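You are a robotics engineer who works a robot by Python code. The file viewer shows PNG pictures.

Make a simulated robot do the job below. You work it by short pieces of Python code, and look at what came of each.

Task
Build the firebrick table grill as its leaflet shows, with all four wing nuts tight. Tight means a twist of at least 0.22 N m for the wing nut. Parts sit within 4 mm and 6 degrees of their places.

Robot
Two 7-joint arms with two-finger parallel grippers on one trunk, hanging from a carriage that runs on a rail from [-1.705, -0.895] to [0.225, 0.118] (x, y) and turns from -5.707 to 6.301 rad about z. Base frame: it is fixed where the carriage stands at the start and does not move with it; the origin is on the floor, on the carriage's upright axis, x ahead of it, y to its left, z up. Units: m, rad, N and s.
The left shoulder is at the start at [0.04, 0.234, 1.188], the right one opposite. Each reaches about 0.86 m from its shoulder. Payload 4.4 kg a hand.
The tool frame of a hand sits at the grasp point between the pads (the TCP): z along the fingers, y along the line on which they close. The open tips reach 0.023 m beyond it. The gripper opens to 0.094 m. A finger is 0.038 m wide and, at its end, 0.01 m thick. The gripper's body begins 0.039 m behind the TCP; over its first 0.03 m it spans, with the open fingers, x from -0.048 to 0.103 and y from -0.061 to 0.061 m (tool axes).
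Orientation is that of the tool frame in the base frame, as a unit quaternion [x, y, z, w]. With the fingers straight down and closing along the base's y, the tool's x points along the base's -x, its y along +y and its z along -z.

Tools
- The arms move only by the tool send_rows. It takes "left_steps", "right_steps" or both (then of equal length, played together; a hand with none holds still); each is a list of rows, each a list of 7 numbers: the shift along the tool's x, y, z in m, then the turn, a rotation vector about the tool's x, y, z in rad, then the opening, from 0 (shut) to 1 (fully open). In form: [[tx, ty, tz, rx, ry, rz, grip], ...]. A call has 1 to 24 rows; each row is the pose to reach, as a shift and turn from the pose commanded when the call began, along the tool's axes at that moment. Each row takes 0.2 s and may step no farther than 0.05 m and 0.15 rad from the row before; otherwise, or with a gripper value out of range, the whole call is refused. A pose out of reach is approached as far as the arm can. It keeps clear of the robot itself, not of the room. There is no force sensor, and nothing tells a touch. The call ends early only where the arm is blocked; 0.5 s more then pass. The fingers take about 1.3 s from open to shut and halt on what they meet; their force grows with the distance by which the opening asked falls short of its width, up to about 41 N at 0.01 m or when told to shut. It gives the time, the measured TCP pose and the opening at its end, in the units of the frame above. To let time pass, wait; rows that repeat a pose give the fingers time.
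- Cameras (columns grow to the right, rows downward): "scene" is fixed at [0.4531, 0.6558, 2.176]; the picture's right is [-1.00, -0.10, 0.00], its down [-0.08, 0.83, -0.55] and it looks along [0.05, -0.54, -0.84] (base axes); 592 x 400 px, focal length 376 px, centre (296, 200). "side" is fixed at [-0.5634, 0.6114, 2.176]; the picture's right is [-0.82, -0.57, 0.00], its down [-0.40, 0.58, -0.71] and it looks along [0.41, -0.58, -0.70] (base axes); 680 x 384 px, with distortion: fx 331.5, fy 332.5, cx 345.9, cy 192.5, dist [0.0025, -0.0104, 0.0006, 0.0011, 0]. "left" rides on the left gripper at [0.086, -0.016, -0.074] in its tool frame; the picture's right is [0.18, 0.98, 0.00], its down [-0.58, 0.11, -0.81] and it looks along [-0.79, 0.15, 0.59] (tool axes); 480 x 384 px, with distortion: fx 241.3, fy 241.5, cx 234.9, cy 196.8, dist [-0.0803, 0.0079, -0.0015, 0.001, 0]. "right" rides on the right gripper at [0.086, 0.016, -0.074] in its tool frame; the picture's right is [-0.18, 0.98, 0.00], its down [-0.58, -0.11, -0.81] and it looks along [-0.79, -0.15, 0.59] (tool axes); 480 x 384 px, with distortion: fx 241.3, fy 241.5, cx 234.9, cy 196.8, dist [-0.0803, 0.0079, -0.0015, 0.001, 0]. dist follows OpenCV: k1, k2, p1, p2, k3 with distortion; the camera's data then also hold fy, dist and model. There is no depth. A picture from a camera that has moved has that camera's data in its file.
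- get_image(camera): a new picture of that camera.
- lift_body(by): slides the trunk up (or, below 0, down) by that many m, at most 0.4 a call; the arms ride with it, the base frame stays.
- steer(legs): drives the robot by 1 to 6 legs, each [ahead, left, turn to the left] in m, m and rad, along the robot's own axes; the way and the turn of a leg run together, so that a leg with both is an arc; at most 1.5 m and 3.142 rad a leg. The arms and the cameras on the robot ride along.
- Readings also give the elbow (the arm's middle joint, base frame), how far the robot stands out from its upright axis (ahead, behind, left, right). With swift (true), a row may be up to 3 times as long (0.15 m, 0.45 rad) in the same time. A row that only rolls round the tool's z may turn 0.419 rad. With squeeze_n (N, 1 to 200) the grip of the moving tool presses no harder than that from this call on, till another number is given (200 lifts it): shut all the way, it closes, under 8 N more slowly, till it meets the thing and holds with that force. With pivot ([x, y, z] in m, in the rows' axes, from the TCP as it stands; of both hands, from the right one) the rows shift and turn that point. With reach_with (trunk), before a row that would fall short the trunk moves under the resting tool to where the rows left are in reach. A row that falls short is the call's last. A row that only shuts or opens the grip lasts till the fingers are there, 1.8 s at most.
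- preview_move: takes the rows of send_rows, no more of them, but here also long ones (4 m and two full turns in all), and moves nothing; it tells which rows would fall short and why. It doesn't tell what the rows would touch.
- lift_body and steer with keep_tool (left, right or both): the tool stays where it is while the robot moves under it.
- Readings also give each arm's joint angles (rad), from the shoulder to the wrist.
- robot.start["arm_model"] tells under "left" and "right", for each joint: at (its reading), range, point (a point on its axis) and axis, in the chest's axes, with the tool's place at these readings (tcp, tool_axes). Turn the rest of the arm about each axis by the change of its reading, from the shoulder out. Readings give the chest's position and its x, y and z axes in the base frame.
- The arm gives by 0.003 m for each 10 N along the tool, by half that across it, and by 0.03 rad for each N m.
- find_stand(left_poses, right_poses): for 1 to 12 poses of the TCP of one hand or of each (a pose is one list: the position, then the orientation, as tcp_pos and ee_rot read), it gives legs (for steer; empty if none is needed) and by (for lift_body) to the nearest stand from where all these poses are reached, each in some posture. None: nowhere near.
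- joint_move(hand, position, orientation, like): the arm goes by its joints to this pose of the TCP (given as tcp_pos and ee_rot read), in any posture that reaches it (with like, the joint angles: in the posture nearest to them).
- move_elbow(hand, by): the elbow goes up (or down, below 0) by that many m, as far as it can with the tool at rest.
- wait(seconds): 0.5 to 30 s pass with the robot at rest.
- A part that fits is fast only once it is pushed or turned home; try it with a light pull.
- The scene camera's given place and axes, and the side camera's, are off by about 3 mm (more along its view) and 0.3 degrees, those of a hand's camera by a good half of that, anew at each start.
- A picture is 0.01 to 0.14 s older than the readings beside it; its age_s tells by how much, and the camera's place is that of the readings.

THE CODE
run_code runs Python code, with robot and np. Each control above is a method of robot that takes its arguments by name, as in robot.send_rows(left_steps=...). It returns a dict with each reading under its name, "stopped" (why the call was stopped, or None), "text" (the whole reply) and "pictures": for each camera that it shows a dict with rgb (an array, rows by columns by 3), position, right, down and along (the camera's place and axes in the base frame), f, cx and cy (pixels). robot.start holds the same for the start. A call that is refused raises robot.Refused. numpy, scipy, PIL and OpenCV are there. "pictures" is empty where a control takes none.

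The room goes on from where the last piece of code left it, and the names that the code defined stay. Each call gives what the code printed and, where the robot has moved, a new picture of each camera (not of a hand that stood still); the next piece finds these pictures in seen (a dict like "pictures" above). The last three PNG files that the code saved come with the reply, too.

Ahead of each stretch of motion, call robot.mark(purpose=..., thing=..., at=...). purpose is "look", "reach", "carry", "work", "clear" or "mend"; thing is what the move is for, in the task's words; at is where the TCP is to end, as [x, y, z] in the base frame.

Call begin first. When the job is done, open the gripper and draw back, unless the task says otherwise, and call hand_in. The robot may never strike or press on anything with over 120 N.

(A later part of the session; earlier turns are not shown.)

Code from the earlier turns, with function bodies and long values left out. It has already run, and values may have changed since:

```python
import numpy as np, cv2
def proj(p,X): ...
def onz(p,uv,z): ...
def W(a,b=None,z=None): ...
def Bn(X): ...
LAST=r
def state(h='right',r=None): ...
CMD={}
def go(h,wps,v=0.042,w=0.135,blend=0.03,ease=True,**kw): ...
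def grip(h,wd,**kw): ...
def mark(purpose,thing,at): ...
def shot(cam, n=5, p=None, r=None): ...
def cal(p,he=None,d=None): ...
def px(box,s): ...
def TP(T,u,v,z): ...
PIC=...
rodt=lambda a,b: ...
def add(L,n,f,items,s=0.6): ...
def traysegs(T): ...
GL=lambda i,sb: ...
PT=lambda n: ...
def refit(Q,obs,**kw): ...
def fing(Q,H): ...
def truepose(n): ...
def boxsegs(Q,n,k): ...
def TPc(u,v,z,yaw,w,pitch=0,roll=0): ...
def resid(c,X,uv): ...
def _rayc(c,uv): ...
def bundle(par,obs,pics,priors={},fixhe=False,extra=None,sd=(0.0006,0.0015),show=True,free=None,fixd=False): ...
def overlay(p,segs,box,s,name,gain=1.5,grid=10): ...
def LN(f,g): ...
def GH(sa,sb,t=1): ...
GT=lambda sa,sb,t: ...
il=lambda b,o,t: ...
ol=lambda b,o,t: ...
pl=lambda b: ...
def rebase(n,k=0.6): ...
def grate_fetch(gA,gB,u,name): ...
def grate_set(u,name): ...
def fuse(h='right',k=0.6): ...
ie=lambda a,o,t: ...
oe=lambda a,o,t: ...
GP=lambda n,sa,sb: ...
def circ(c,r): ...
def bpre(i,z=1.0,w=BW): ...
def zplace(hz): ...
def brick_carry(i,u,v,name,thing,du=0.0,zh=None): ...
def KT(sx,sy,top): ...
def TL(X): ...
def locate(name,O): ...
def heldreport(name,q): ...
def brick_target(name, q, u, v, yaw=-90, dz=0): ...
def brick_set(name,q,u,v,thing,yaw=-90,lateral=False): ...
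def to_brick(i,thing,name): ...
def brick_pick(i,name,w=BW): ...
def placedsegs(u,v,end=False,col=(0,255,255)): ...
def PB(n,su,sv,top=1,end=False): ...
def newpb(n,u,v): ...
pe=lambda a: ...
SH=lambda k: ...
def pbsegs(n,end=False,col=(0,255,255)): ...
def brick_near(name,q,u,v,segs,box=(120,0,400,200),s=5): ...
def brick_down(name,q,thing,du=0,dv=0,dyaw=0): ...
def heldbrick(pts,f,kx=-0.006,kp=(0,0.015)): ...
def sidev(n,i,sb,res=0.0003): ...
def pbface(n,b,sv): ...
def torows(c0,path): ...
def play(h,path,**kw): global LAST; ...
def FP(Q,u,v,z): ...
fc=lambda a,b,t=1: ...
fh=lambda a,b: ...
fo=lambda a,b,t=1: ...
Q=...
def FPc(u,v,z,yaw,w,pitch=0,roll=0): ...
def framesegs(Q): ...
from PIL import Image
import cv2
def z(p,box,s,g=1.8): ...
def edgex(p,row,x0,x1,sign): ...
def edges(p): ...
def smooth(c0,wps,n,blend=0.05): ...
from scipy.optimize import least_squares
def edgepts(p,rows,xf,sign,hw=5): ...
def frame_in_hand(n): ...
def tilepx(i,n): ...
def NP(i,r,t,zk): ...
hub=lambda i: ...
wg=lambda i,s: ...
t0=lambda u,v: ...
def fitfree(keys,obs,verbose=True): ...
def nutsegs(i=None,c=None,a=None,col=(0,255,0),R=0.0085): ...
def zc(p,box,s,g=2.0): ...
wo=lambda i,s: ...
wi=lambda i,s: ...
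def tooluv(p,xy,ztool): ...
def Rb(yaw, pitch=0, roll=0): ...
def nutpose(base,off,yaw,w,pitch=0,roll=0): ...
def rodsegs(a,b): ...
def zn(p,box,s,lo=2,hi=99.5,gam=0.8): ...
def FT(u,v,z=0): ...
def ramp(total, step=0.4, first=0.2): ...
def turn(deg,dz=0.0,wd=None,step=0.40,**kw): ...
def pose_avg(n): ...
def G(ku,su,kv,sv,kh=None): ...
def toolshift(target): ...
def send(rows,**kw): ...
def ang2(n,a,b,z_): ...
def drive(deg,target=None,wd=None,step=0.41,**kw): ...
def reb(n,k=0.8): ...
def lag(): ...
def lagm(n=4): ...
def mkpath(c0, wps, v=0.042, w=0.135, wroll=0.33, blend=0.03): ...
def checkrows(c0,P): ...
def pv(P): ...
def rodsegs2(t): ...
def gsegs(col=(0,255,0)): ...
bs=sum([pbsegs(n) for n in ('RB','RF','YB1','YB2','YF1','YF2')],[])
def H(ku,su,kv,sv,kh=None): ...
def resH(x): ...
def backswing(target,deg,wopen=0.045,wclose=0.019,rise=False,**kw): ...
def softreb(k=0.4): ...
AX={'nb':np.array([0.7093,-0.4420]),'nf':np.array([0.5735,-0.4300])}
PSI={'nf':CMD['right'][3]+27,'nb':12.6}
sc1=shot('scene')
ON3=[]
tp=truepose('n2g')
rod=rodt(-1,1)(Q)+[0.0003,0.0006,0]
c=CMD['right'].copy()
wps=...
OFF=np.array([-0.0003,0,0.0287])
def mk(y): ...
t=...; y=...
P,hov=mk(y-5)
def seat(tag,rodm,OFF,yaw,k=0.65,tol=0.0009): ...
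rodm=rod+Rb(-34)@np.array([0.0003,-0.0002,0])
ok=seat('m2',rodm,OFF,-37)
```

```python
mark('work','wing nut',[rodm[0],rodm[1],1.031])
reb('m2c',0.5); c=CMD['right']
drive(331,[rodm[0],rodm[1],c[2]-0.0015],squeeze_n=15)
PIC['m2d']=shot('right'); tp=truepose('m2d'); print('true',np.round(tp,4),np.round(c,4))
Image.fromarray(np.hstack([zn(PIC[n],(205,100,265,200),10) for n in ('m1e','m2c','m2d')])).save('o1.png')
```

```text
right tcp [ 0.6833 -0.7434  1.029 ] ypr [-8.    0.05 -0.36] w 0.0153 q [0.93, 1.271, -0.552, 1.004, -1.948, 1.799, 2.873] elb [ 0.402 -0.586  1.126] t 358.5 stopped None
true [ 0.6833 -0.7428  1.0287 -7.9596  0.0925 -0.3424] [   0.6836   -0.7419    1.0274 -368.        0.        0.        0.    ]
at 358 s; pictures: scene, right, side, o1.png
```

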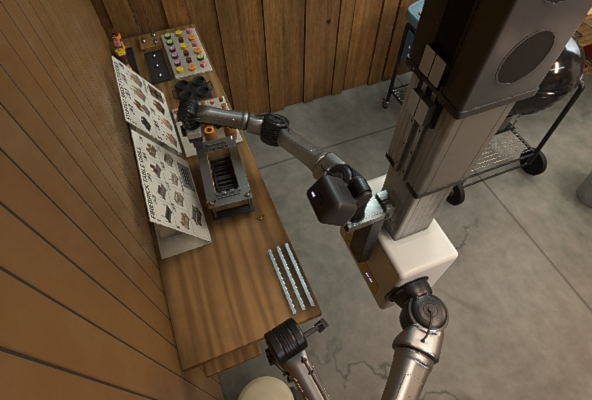

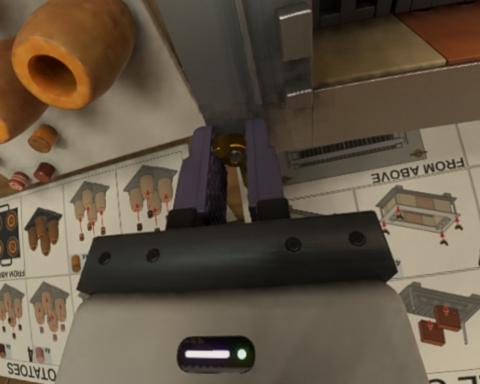

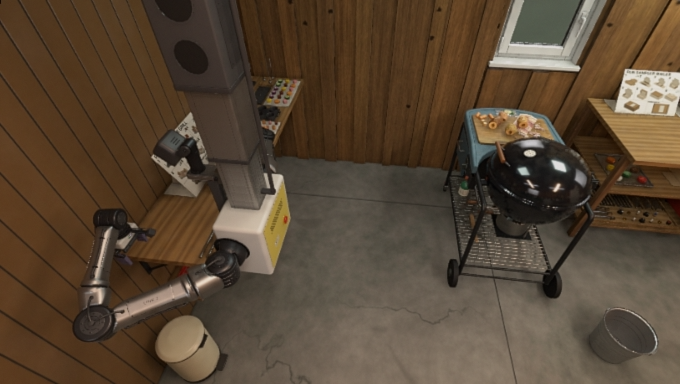

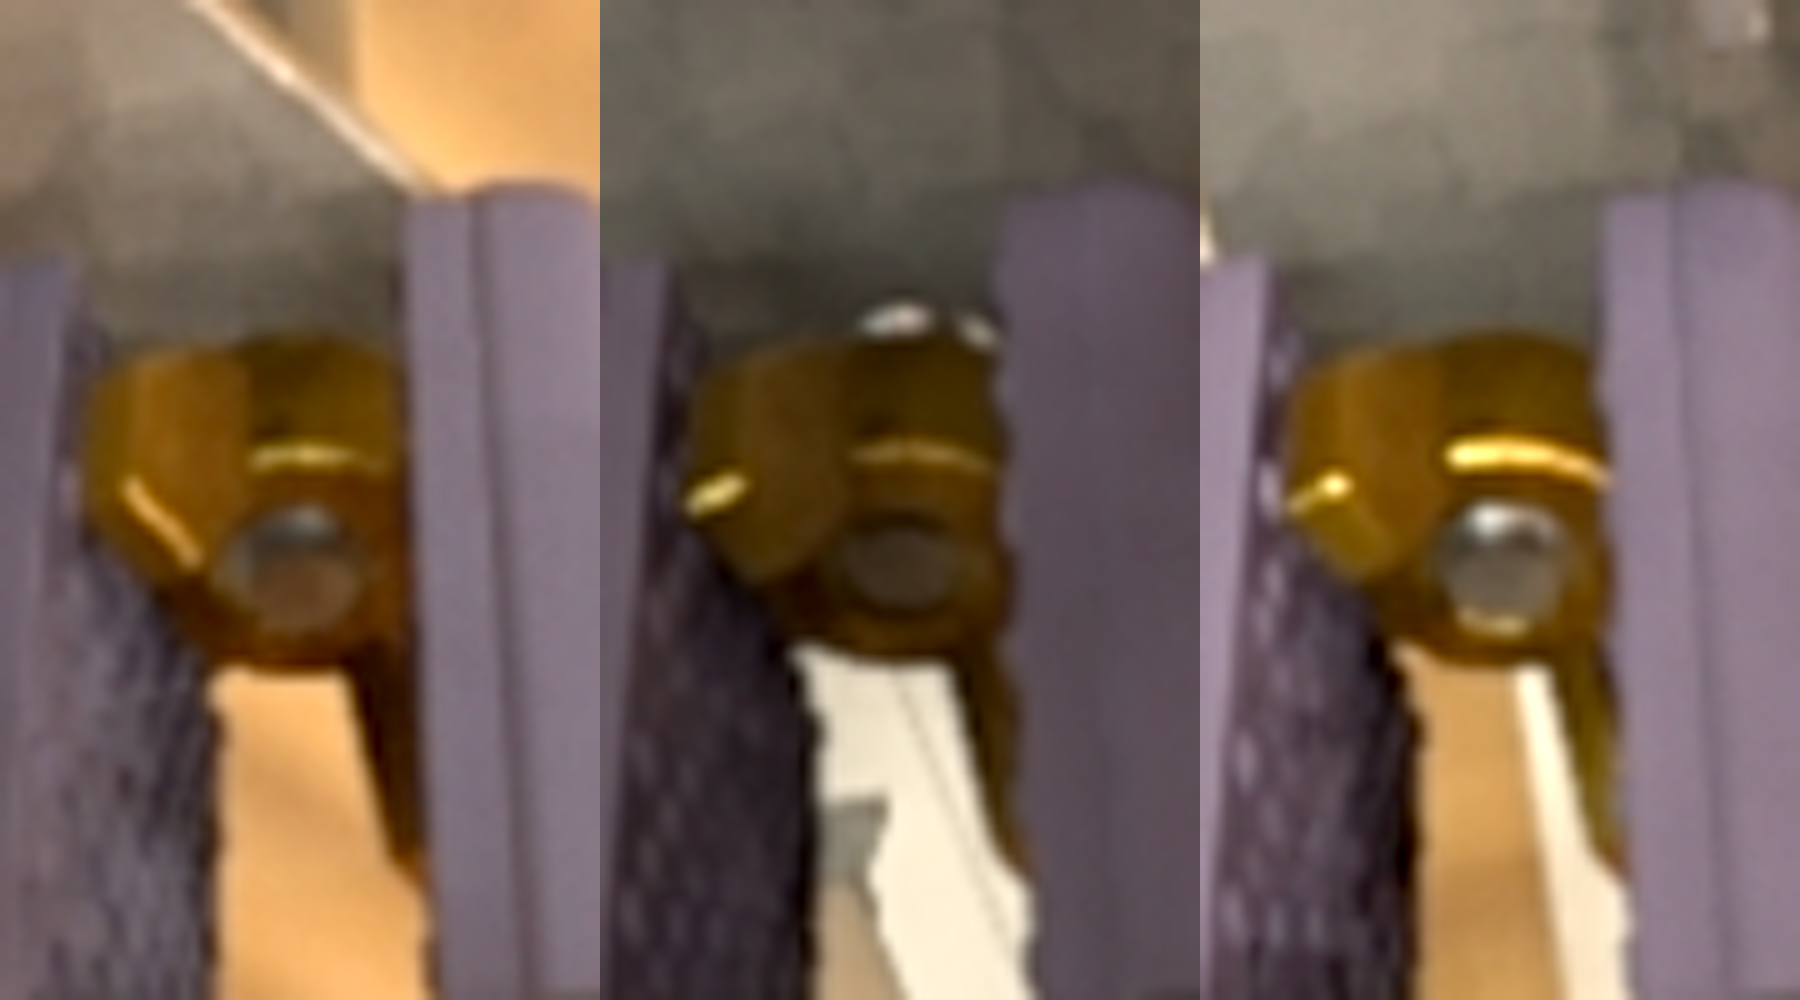

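```python
AX['fb']=np.array([0.6836,-0.7423]); ax=[*AX['fb'],1.0316]
reb('m2d',0.6)
pics=[]
for i in range(3):
    backswing(ax,331,rise=(i==0)); softreb()
    if LAST['stopped']: break
    drive(331,ax); softreb()
    PIC['m2e%d'%i]=shot('right'); pics.append('m2e%d'%i); print('lag',round(lag(),2))
    if LAST['stopped'] or LAST['right_width']>0.023: break
Image.fromarray(np.hstack([zn(PIC[n],(205,100,265,200),8) for n in pics+['m3l']])).save('o1.png')
```

```text
right tcp [ 0.6829 -0.7423  1.0314] ypr [-36.98  -0.08  -0.47] w 0.0212 q [1.105, 1.321, -0.845, 1.0, -1.822, 1.74, -2.88] elb [ 0.396 -0.593  1.147] t 365.4 stopped None
right tcp [ 0.6835 -0.7427  1.0319] ypr [-8.13  0.24 -0.62] w 0.0196 q [0.944, 1.278, -0.569, 1.009, -1.943, 1.796, 2.882] elb [ 0.399 -0.587  1.131] t 369.1 stopped None
lag -0.13
right tcp [ 0.6824 -0.7426  1.0302] ypr [-36.98  -0.1   -0.24] w 0.0196 q [1.105, 1.323, -0.848, 0.997, -1.813, 1.735, -2.883] elb [ 0.396 -0.592  1.148] t 376.0 stopped None
right tcp [ 0.6846 -0.7413  1.0315] ypr [-8.   -0.15 -0.21] w 0.0193 q [0.955, 1.274, -0.578, 1.004, -1.941, 1.805, 2.878] elb [ 0.401 -0.589  1.128] t 379.6 stopped None
lag 0.0
right tcp [ 0.6832 -0.7422  1.0305] ypr [-36.75   0.05  -0.57] w 0.0189 q [1.112, 1.321, -0.853, 1.0, -1.819, 1.735, -2.883] elb [ 0.399 -0.591  1.148] t 386.2 stopped None
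right tcp [ 0.6837 -0.7409  1.03  ] ypr [-8.    0.05 -0.36] w 0.0188 q [0.956, 1.276, -0.581, 1.004, -1.941, 1.801, 2.875] elb [ 0.398 -0.587  1.132] t 389.8 stopped None
lag 0.0
at 390 s; pictures: scene, right, side, o1.png
```

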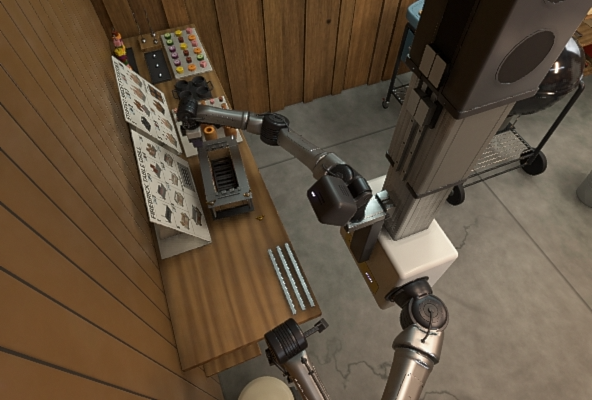

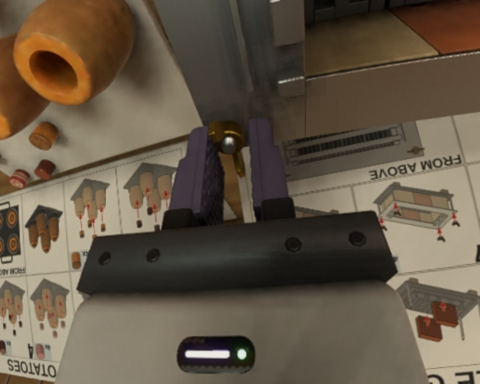

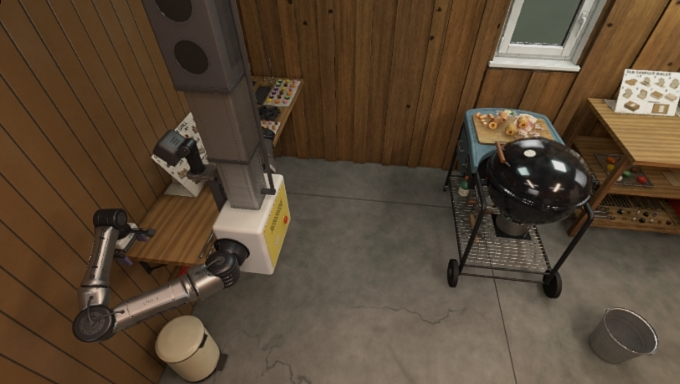

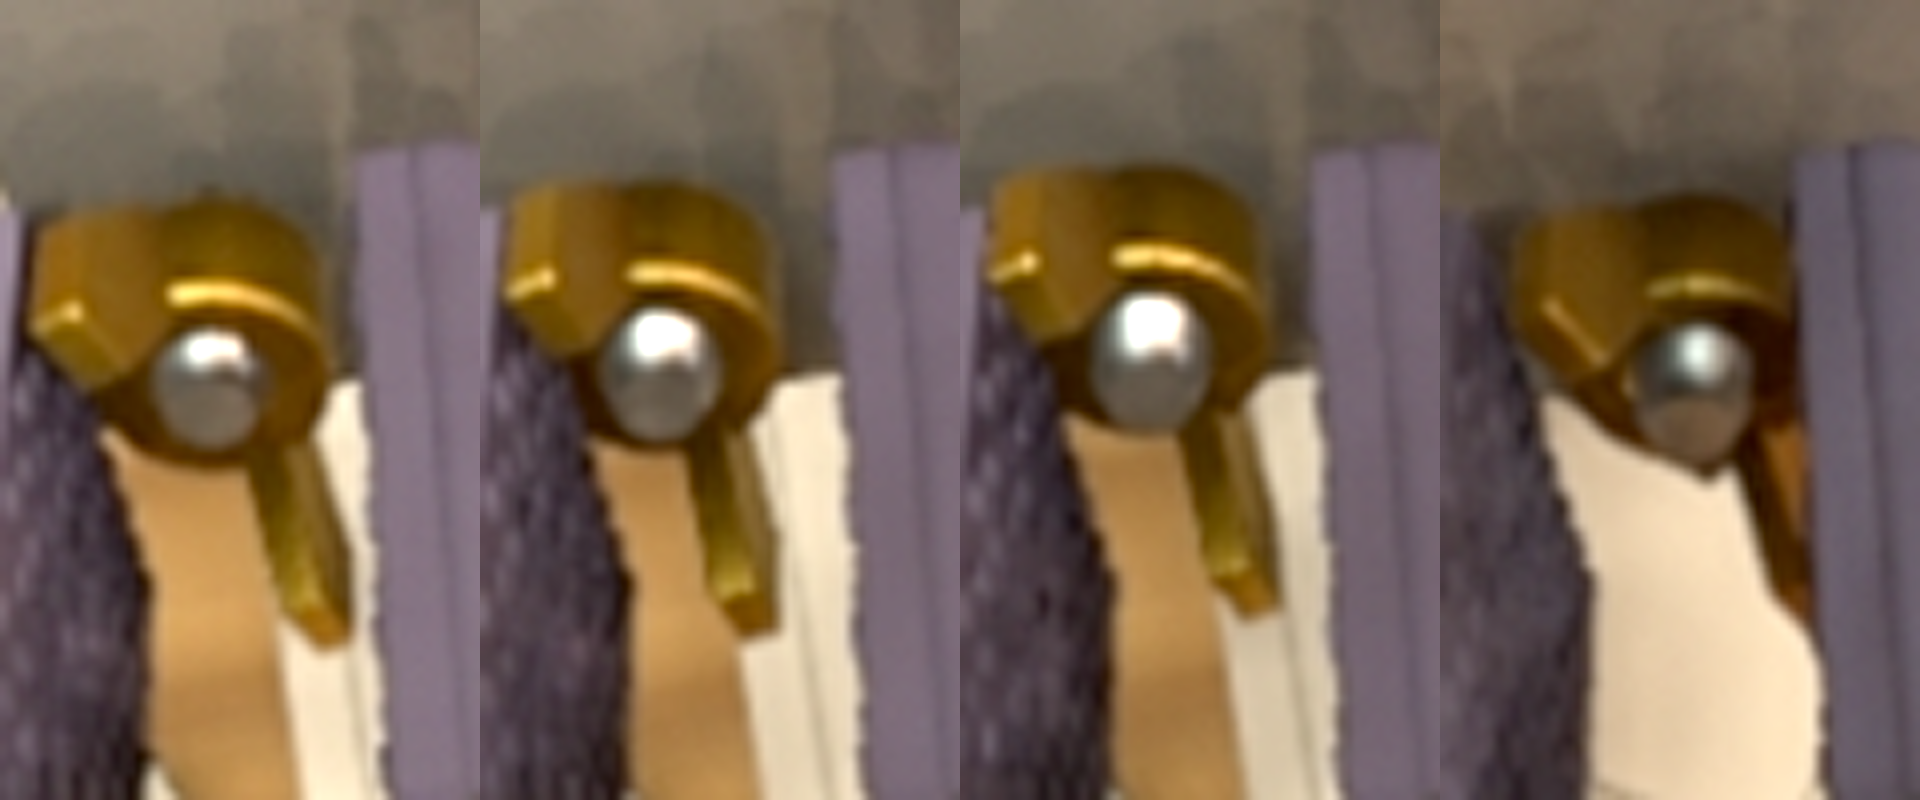

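```python
for n in ('m2d','m2e0','m2e1','m2e2'): print(n,np.round(truepose(n),4))
for n,xy in (('m2d',(205+30.5-.5,100+58.3-.5)),('m2e0',(205+212/8-.5,100+415/8-.5)),('m2e1',(205+182/8-.5,100+405/8-.5)),('m2e2',(205+192/8-.5,100+402/8-.5))): print(n,np.round(Bn(onz(cal(PIC[n]),np.array(xy),1.0107)),4))
overlay(PIC['m2d'],gsegs(),(120,0,480,200),4,'o1.png',gain=1.8)
overlay(PIC['m2e2'],gsegs(),(120,0,480,200),4,'o2.png',gain=1.8)
sc2=shot('scene')
Image.fromarray(np.hstack([zn(p_,(180,120,280,230),9) for p_ in (sc1,sc2)])).save('o3.png')
```

```text
m2d [ 0.6833 -0.7428  1.0287 -7.9596  0.0925 -0.3424]
m2e0 [ 0.6835 -0.743   1.0323 -8.1403  0.2961 -0.6556]
m2e1 [ 0.6845 -0.7418  1.032  -7.9903 -0.1079 -0.2907]
m2e2 [ 0.6839 -0.7407  1.0311 -7.9489  0.0756 -0.4122]
m2d [ 0.6845 -0.7433  1.0107]
m2e0 [ 0.6828 -0.7453  1.0107]
m2e1 [ 0.6819 -0.7455  1.0107]
m2e2 [ 0.6805 -0.7434  1.0107]
at 390 s; pictures: o1.png, o2.png, o3.png
```

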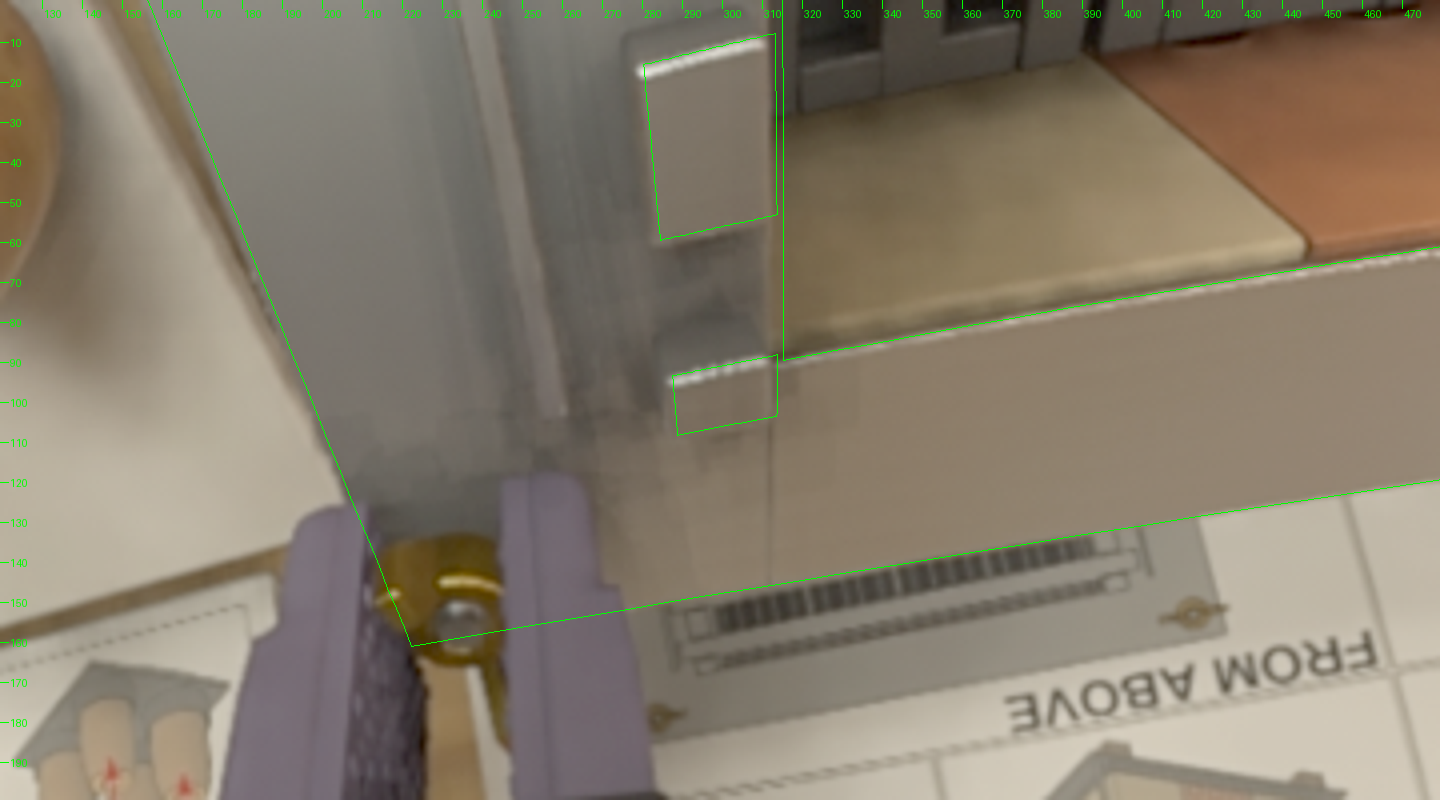

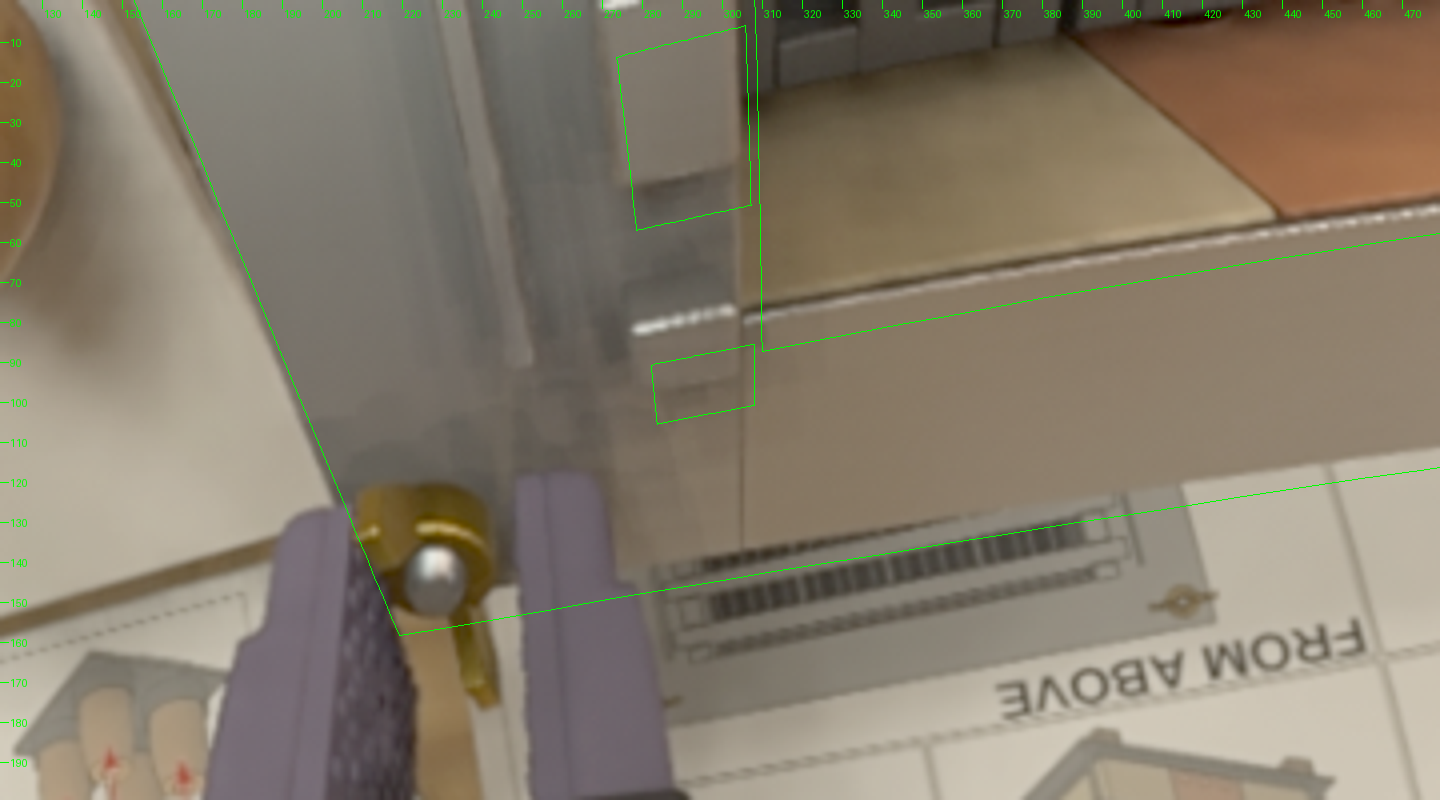

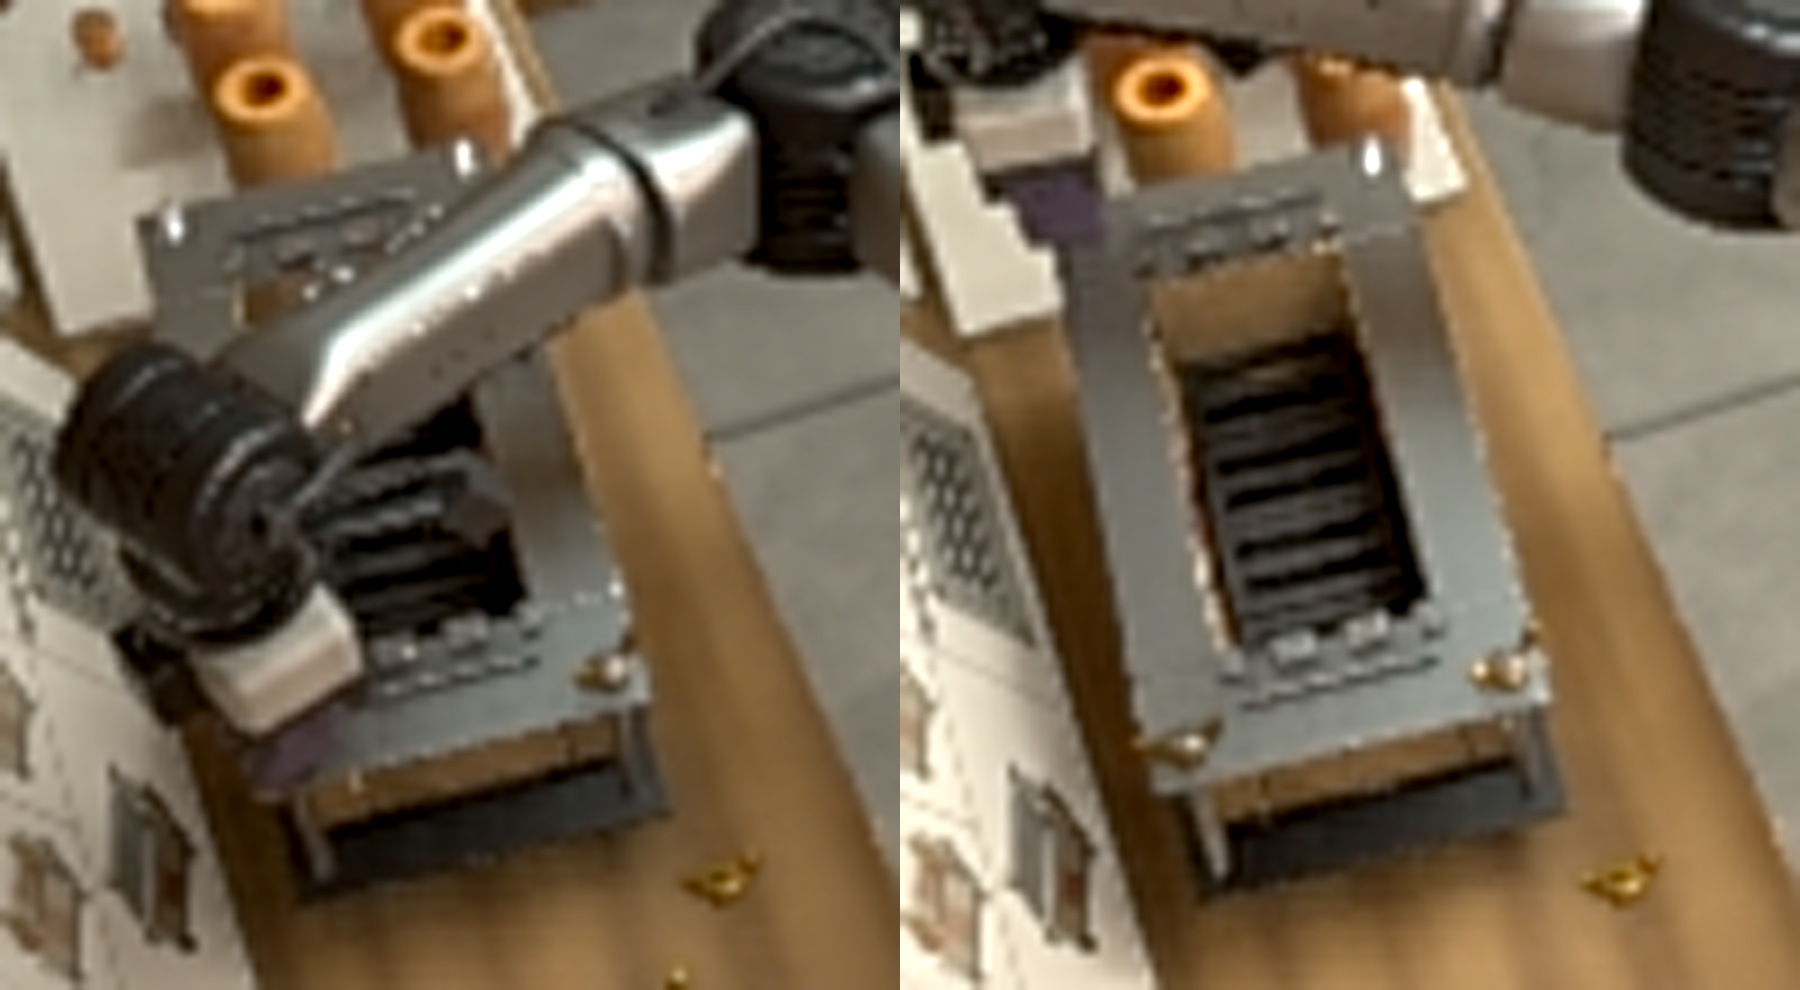

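```python
Q0=dict(Q)
OD=[]
add(OD,'m2e2',px((120,0),4),[(G('tu1',-1,'tv2',1,'th'),(632,331)),(G('tu0',-1,'tv2',1,'th'),(738,310)),(G('Ou',-1,'Ov',1),(743,321)),(G('tu1',-1,'tv1',1,'th'),(620,186)),(G('tu0',-1,'tv1',1,'th'),(738,161)),(G('Ou',-1,'Fv',1),(742,552))],0.7)
OD0=[]
add(OD0,'m2d',px((120,0),4),[(G('tu1',-1,'tv2',1,'th'),(668,383)),(G('tu0',-1,'tv2',1,'th'),(768,361)),(G('Ou',-1,'Ov',1),(772,365)),(G('tu1',-1,'tv1',1,'th'),(655,243)),(G('tu0',-1,'tv1',1,'th'),(770,218)),(G('Ou',-1,'Fv',1),(770,588))],0.7)
def linefit(n,obs,lines,keys):
    c_=cal(PIC[n])
    def res(x):
        q=dict(Q); q.update(zip(keys,x)); r=[((proj(c_,W(fn(q)))-xy)/s) for _,fn,xy,s in obs]
        for fa,fb,pts in lines:
            A=fa(q);B=fb(q); L=np.array([proj(c_,W(A+(B-A)*t)) for t in np.linspace(0,0.5,80)])
            for xy in pts:
                i=min(np.argmin(np.linalg.norm(L-xy,axis=1)),78); d=L[i+1]-L[i]; d/=np.linalg.norm(d); e=xy-L[i]; r.append([(d[0]*e[1]-d[1]*e[0])/0.4])
        return np.concatenate(r)
    s=least_squares(res,[Q[k] for k in keys],x_scale=1e-3); print(n,np.round(s.x,4),'rms',np.sqrt(np.mean(s.fun**2)).round(2)); return s.x
f=px((120,0),4)
x0=linefit('m2d',OD0,[(G('Ou',-1,'Ov',1),G('Ou',1,'Ov',1),[f(1435,253),f(1100,304),f(800,360)]),(G('Fu',-1,'Fv',1),G('Fu',1,'Fv',1),[f(1435,481),f(1205,516)])],['A','B','yaw'])
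x1=linefit('m2e2',OD,[(G('Ou',-1,'Ov',1),G('Ou',1,'Ov',1),[f(1435,208),f(1100,258),f(800,310)]),(G('Fu',-1,'Fv',1),G('Fu',1,'Fv',1),[f(1435,448),f(1188,484)])],['A','B','yaw'])
print(np.round((x1-x0)*1000,2))
Q['A']+=(x1-x0)[0]; Q['B']+=(x1-x0)[1]; Q['yaw']+=(x1-x0)[2]
for k,(a,b) in dict(nb=(1,1),nf=(1,-1),fb=(-1,1),ff=(-1,-1)).items(): print(k,np.round(1000*(rodt(a,b)(Q)-rodt(a,b)(Q0)),1))
```

```text
m2d [ 0.629  -0.5877 -0.0847] rms 0.93
m2e2 [ 0.6254 -0.5877 -0.0965] rms 0.98
[ -3.59  -0.03 -11.76]
nb [-1.9 -1.   0. ]
nf [-1.8  0.6  0. ]
fb [-5.4 -0.7  0. ]
ff [-5.3  0.9  0. ]
at 390 s; pictures: none, as the robot has not moved
```

```python
print(ang2('m2e2',(213.3,135.8),(240.1,173.9),1.016))
tp=truepose('m2e2'); CMD['right'][:3]=tp[:3]*0.9+0.1*CMD['right'][:3]
AX['fb']=np.array([0.6807,-0.7437]); ax=[*AX['fb'],1.0316]
backswing(ax,176); softreb(0.3)
PIC['m2f']=shot('right'); print(np.round(truepose('m2f'),4),'lag',round(lag(),2))
def gridz(n,box=(200,110,270,190),s=10):
    im=zn(PIC[n],box,s).copy(); c_=cal(PIC[n]); X=c_['Pc']+c_['Rc']@np.array([0,0,Bn(c_['Pc'])[2]-1.0107]); uv=proj(c_,X)
    cv2.drawMarker(im,(int((uv[0]-box[0]+0.5)*s),int((uv[1]-box[1]+0.5)*s)),(255,0,0),cv2.MARKER_CROSS,30,1); return im
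Image.fromarray(np.hstack([gridz(n) for n in ('m2e2','m2f')])).save('o1.png')
```

```text
(np.float64(7.159747160485931), np.float64(0.030605462835777503), array([ 0.6803, -0.7436,  1.016 ]))
right tcp [ 0.6798 -0.7437  1.0317] ypr [168.05  -0.24  -0.08] w 0.0208 q [1.042, 1.316, -0.745, 1.002, -1.848, 1.752, -0.188] elb [ 0.396 -0.592  1.141] t 395.0 stopped None
[  0.6803  -0.7435   1.032  168.0969  -0.3257  -0.0937] lag 0.05
at 395 s; pictures: scene, right, side, o1.png
```

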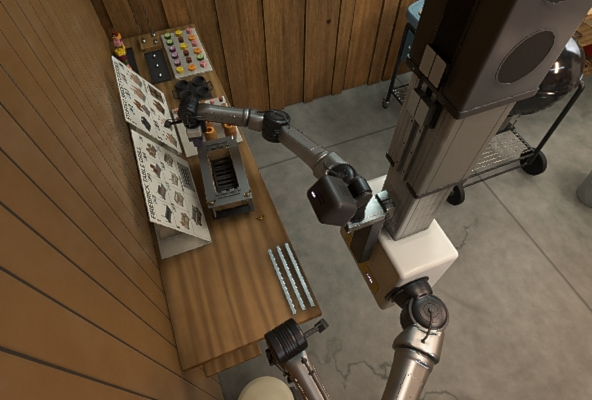

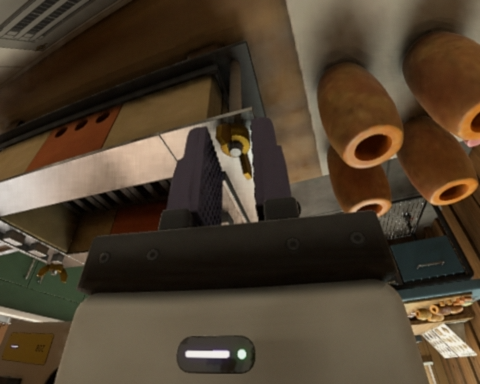

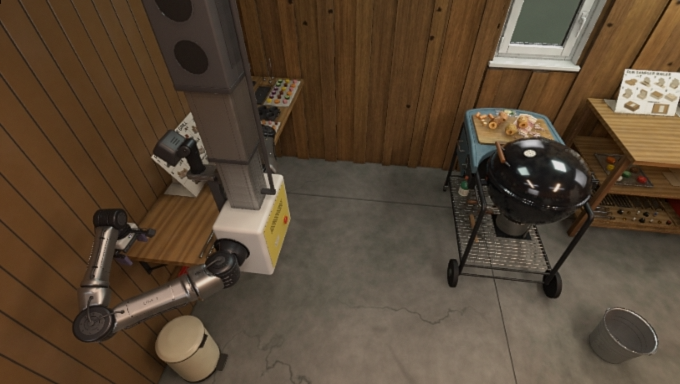

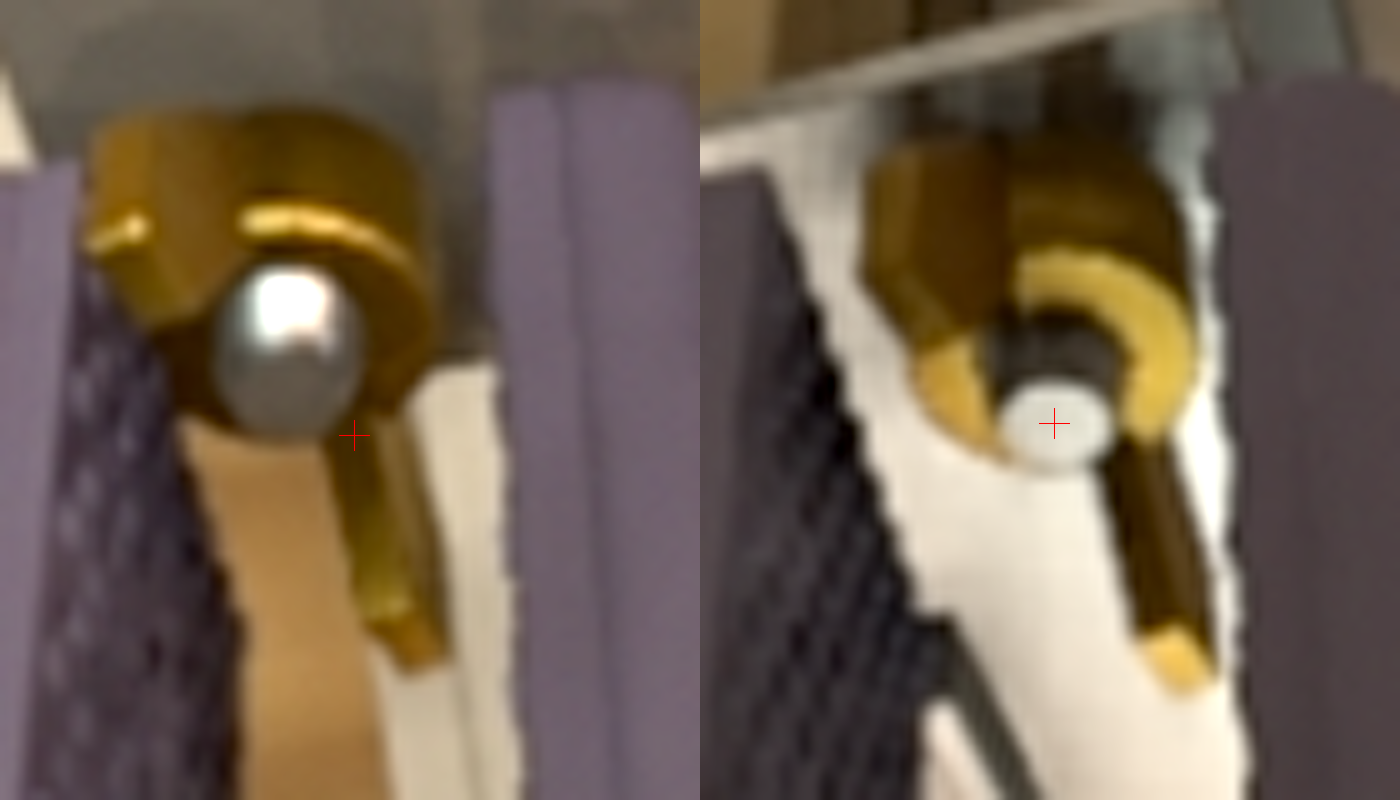

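```python
def tighten(steps,ax,wlim=0.0262):
    done=0
    for dd in steps:
        drive(dd,ax,step=0.27); softreb(0.25); done+=dd
        print('   turned',done,'lag',round(lag(),2),'w',LAST['right_width'])
        if LAST['right_width']>wlim or lag()>1.0 or LAST['stopped']: return True,done
    return False,done
ok,dn=tighten((56,35,30,28,27),ax); print(ok,dn)
PIC['m2g']=shot('right'); print(np.round(truepose('m2g'),4),CMD['right'][3])
Image.fromarray(np.hstack([gridz(n) for n in ('m2f','m2g')])).save('o1.png')
sc3=shot('scene')
Image.fromarray(np.hstack([zn(p_,(180,120,280,230),9) for p_ in (sc2,sc3)])).save('o3.png')
```

```text
right tcp [ 0.6801 -0.7439  1.0317] ypr [112.17  -0.19   0.18] w 0.0201 q [1.021, 1.306, -0.703, 0.998, -1.876, 1.768, 0.784] elb [ 0.396 -0.592  1.137] t 396.4 stopped None
   turned 56 lag 0.17 w 0.0201
right tcp [ 0.6802 -0.7436  1.0316] ypr [77.42 -0.23  0.11] w 0.0211 q [1.005, 1.299, -0.674, 0.997, -1.892, 1.778, 1.386] elb [ 0.398 -0.592  1.136] t 397.5 stopped None
   turned 91 lag 0.42 w 0.0211
right tcp [ 0.6804 -0.7436  1.0315] ypr [47.93 -0.14 -0.18] w 0.0229 q [0.99, 1.295, -0.646, 0.998, -1.904, 1.782, 1.899] elb [ 0.399 -0.59   1.132] t 398.6 stopped None
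   turned 121 lag 0.93 w 0.0229
right tcp [ 0.6804 -0.7437  1.0315] ypr [19.95 -0.24 -0.27] w 0.0244 q [0.953, 1.276, -0.569, 0.997, -1.948, 1.808, 2.377] elb [ 0.4   -0.587  1.126] t 399.7 stopped None
   turned 149 lag 0.95 w 0.0244
right tcp [ 0.681  -0.7448  1.0319] ypr [-7.54  0.17 -0.38] w 0.0324 q [0.934, 1.272, -0.538, 0.998, -1.962, 1.812, 2.855] elb [ 0.403 -0.587  1.126] t 400.8 stopped None
   turned 176 lag 0.46 w 0.0324
True 176
[ 0.6807 -0.7441  1.0321 -7.4892  0.109  -0.3717] -368.0
at 401 s; pictures: scene, right, side, o1.png, o3.png
```

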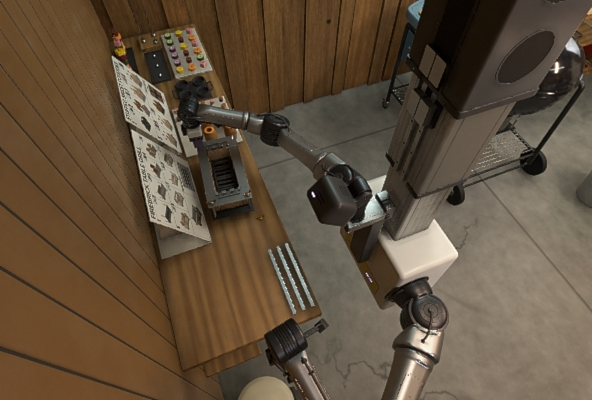

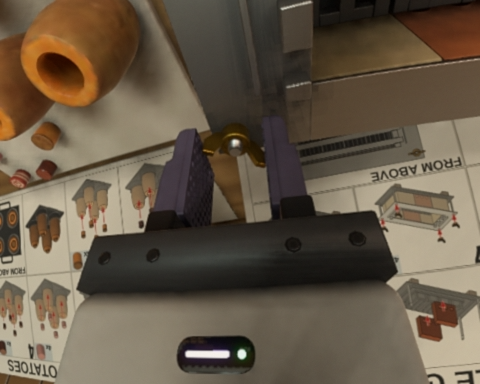

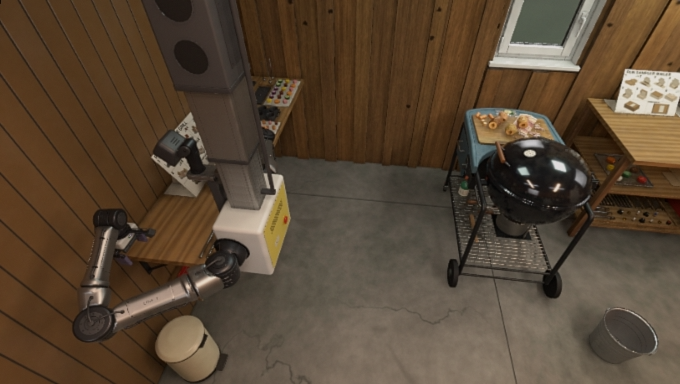

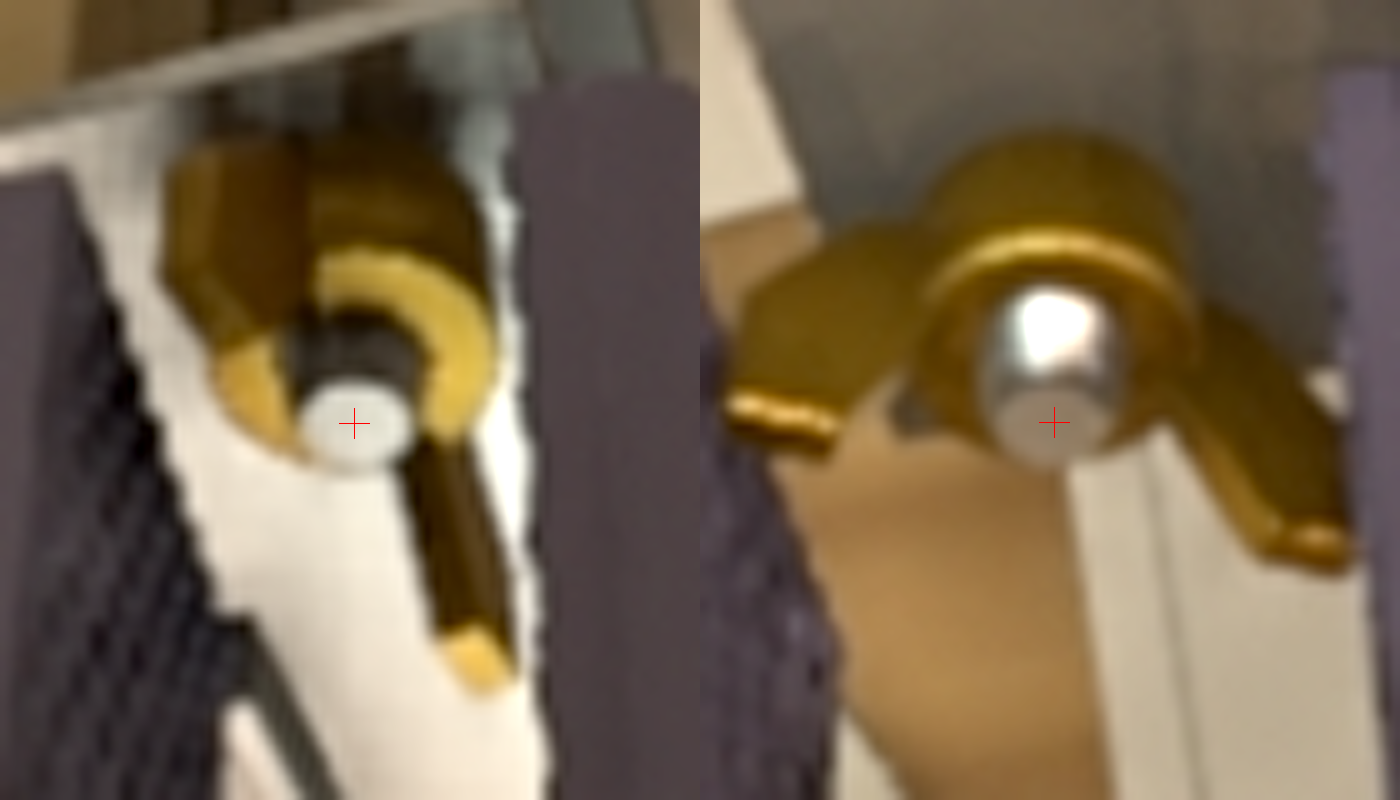

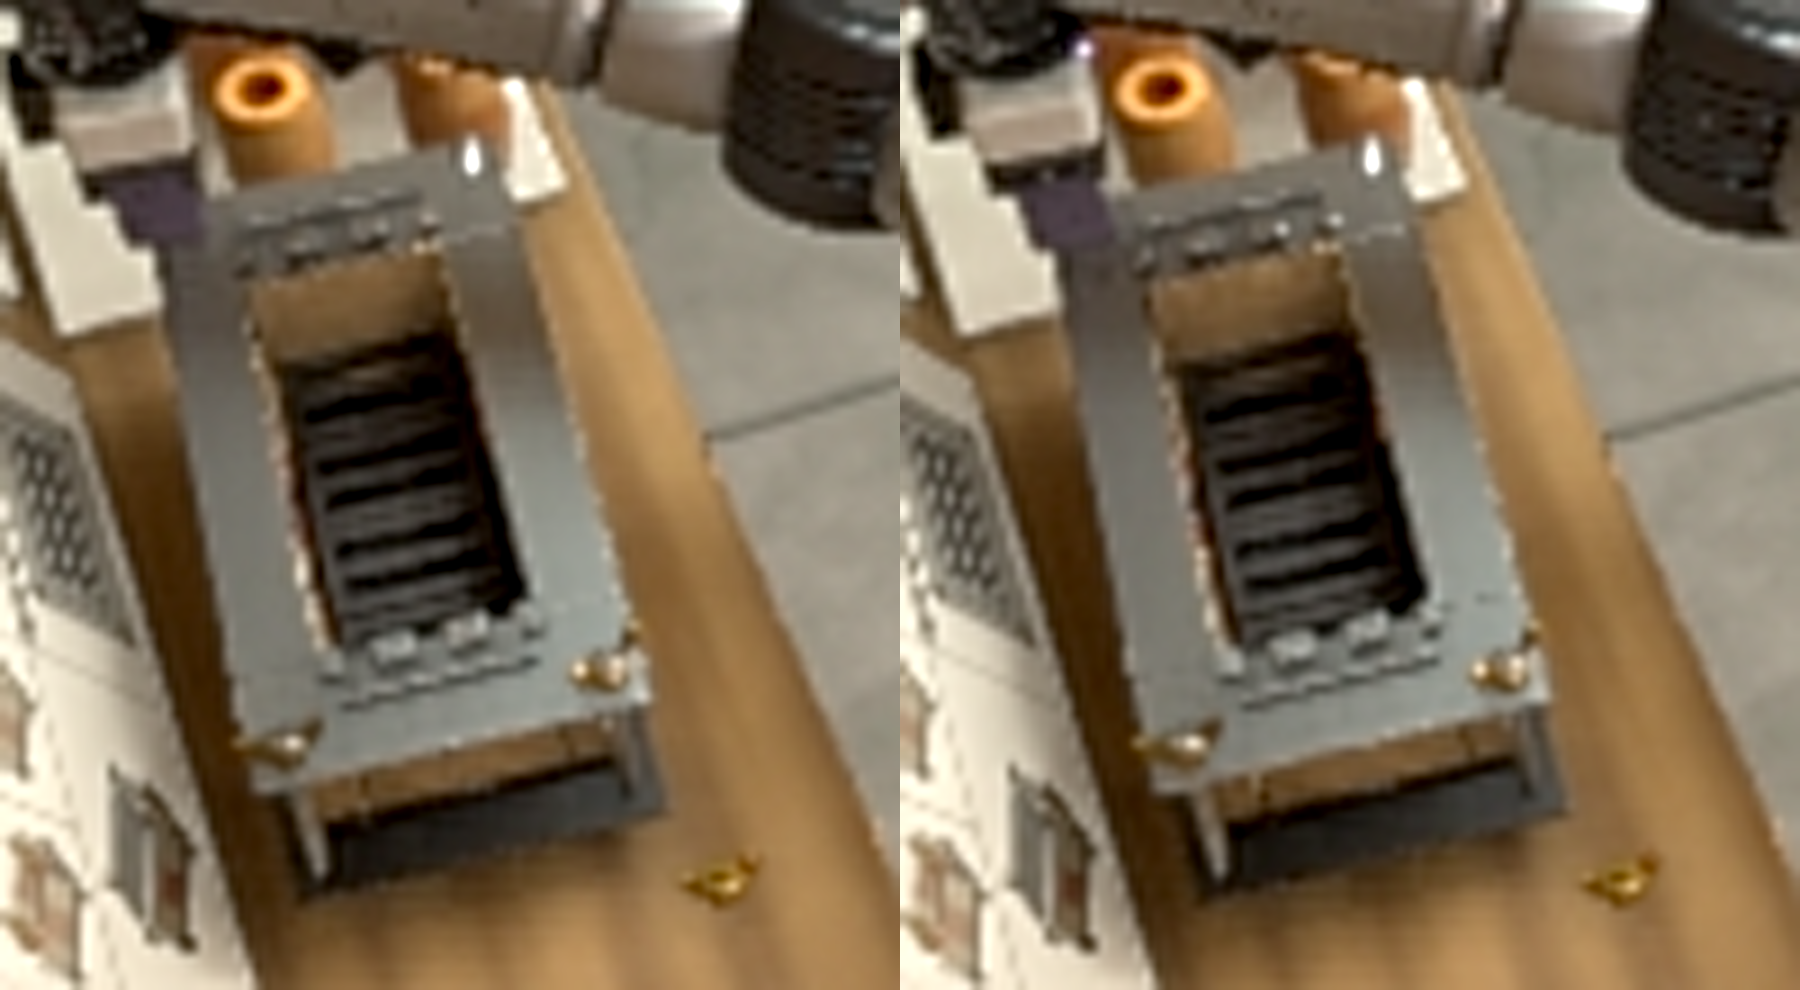

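```python
PSI['fb']=52.5
n1=np.array([Q['n1A'],Q['n1B'],Q['zt']]); print(TL(n1), np.degrees(Q['yaw']), np.round(G('Fu',1,'Fv',-1)(Q),4))
v1=TL(n1)[1]
mark('clear','wing nut',[*AX['fb'],1.062])
grip('right',0.046)
PIC['m2h']=shot('right'); reb('m2h',0.6); c=CMD['right'].copy()
yw=-180+np.degrees(Q['yaw'])
def tp_(u,v,z_,yaw,roll,w): return list(TP(Q,u,v,z_))+[yaw,0,roll,w]
wps=[[c[0],c[1],1.062,c[3],0,0,0.068],tp_(0.0,0.0,1.08,-290,0,0.068),tp_(0.225,v1,1.07,-205,0,0.068),tp_(0.236,v1,0.99,yw,1.5,0.068),tp_(0.232,v1,0.94,yw,3,0.068)]
P=mkpath(c,wps,wroll=0.146,w=0.146,blend=0.025); P[:2,6]=0.046; P[2:,6]=0.068; print(len(P)); print(np.round(P[[0,1,2,-8,-6,-4,-3,-2,-1]],3))
print(pv(P)); print(pv(np.vstack([P[::2],[tp_(0.217,v1,0.908,yw,3,0.068)]])))
```

```text
[ 0.1947 -0.0941 -0.0265] -5.443982426951578 [ 0.5589 -0.4137  0.9954]
right tcp [ 0.6809 -0.7447  1.0319] ypr [-8.11  0.03 -0.47] w 0.0461 q [0.935, 1.271, -0.538, 0.998, -1.962, 1.812, 2.864] elb [ 0.403 -0.587  1.126] t 401.5 stopped None
25
[[   0.681   -0.743    1.052 -367.518    0.       0.       0.046]
 [   0.675   -0.727    1.064 -359.27     0.       0.       0.046]
 [   0.669   -0.71     1.066 -351.011    0.       0.       0.068]
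 [   0.572   -0.415    1.073 -227.126    0.       0.       0.068]
 [   0.558   -0.37     1.07  -210.608    0.       0.016    0.068]
 [   0.553   -0.348    1.025 -194.115    0.       0.835    0.068]
 [   0.554   -0.344    0.988 -186.686    0.       1.63     0.068]
 [   0.553   -0.346    0.954 -185.444    0.       2.566    0.068]
 [   0.553   -0.347    0.94  -185.444    0.       3.       0.068]]
every row is in reach
every row is in reach
at 402 s; pictures: scene, right, side
```

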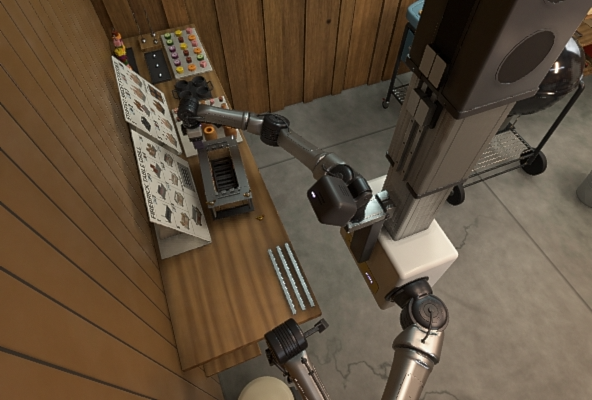

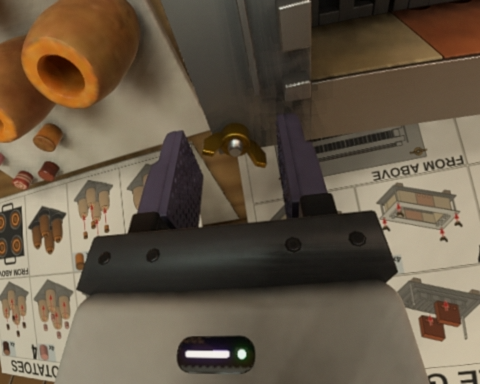

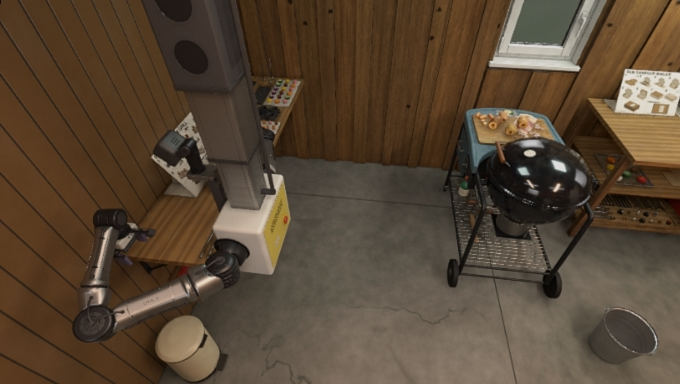

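```python
P2=np.vstack([P[:-3],[P[-3]*0.8+P[-2]*0.2],[P[-1]]]); P2[-1,2]=0.944; print(np.round(np.linalg.norm(np.diff(P2[-4:,:3],axis=0),axis=1),3),checkrows(c,P2)[-4:])
P2[-2,3]=P[-3,3]
mark('reach','wing nut',tp_(0.217,v1,0.908,yw,3,0)[:3])
play('right',P2); state()
PIC['n1']=shot('right'); tp=truepose('n1'); print('true',np.round(tp,4),np.round(TL(tp[:3]),4))
overlay(PIC['n1'],nutsegs(1)+traysegs(Q)+gsegs((0,255,255)),(160,0,480,300),4,'o1.png')
```

```text
[0.032 0.045 0.037] [(0.004, -0.144), (0.01, -0.144), (0.017, -0.134), (0.021, -0.017)]
right tcp [ 0.5538 -0.3454  0.9435] ypr [174.82  -0.27   3.33] w 0.0683 q [0.541, 1.354, -0.737, 2.459, -1.859, 1.649, 1.103] elb [ 0.355 -0.595  1.104] t 406.8 stopped None
true [  0.5539  -0.3452   0.9431 174.7908  -0.2299   3.3668] [ 0.2338 -0.0938  0.0378]
at 407 s; pictures: scene, right, side, o1.png
```

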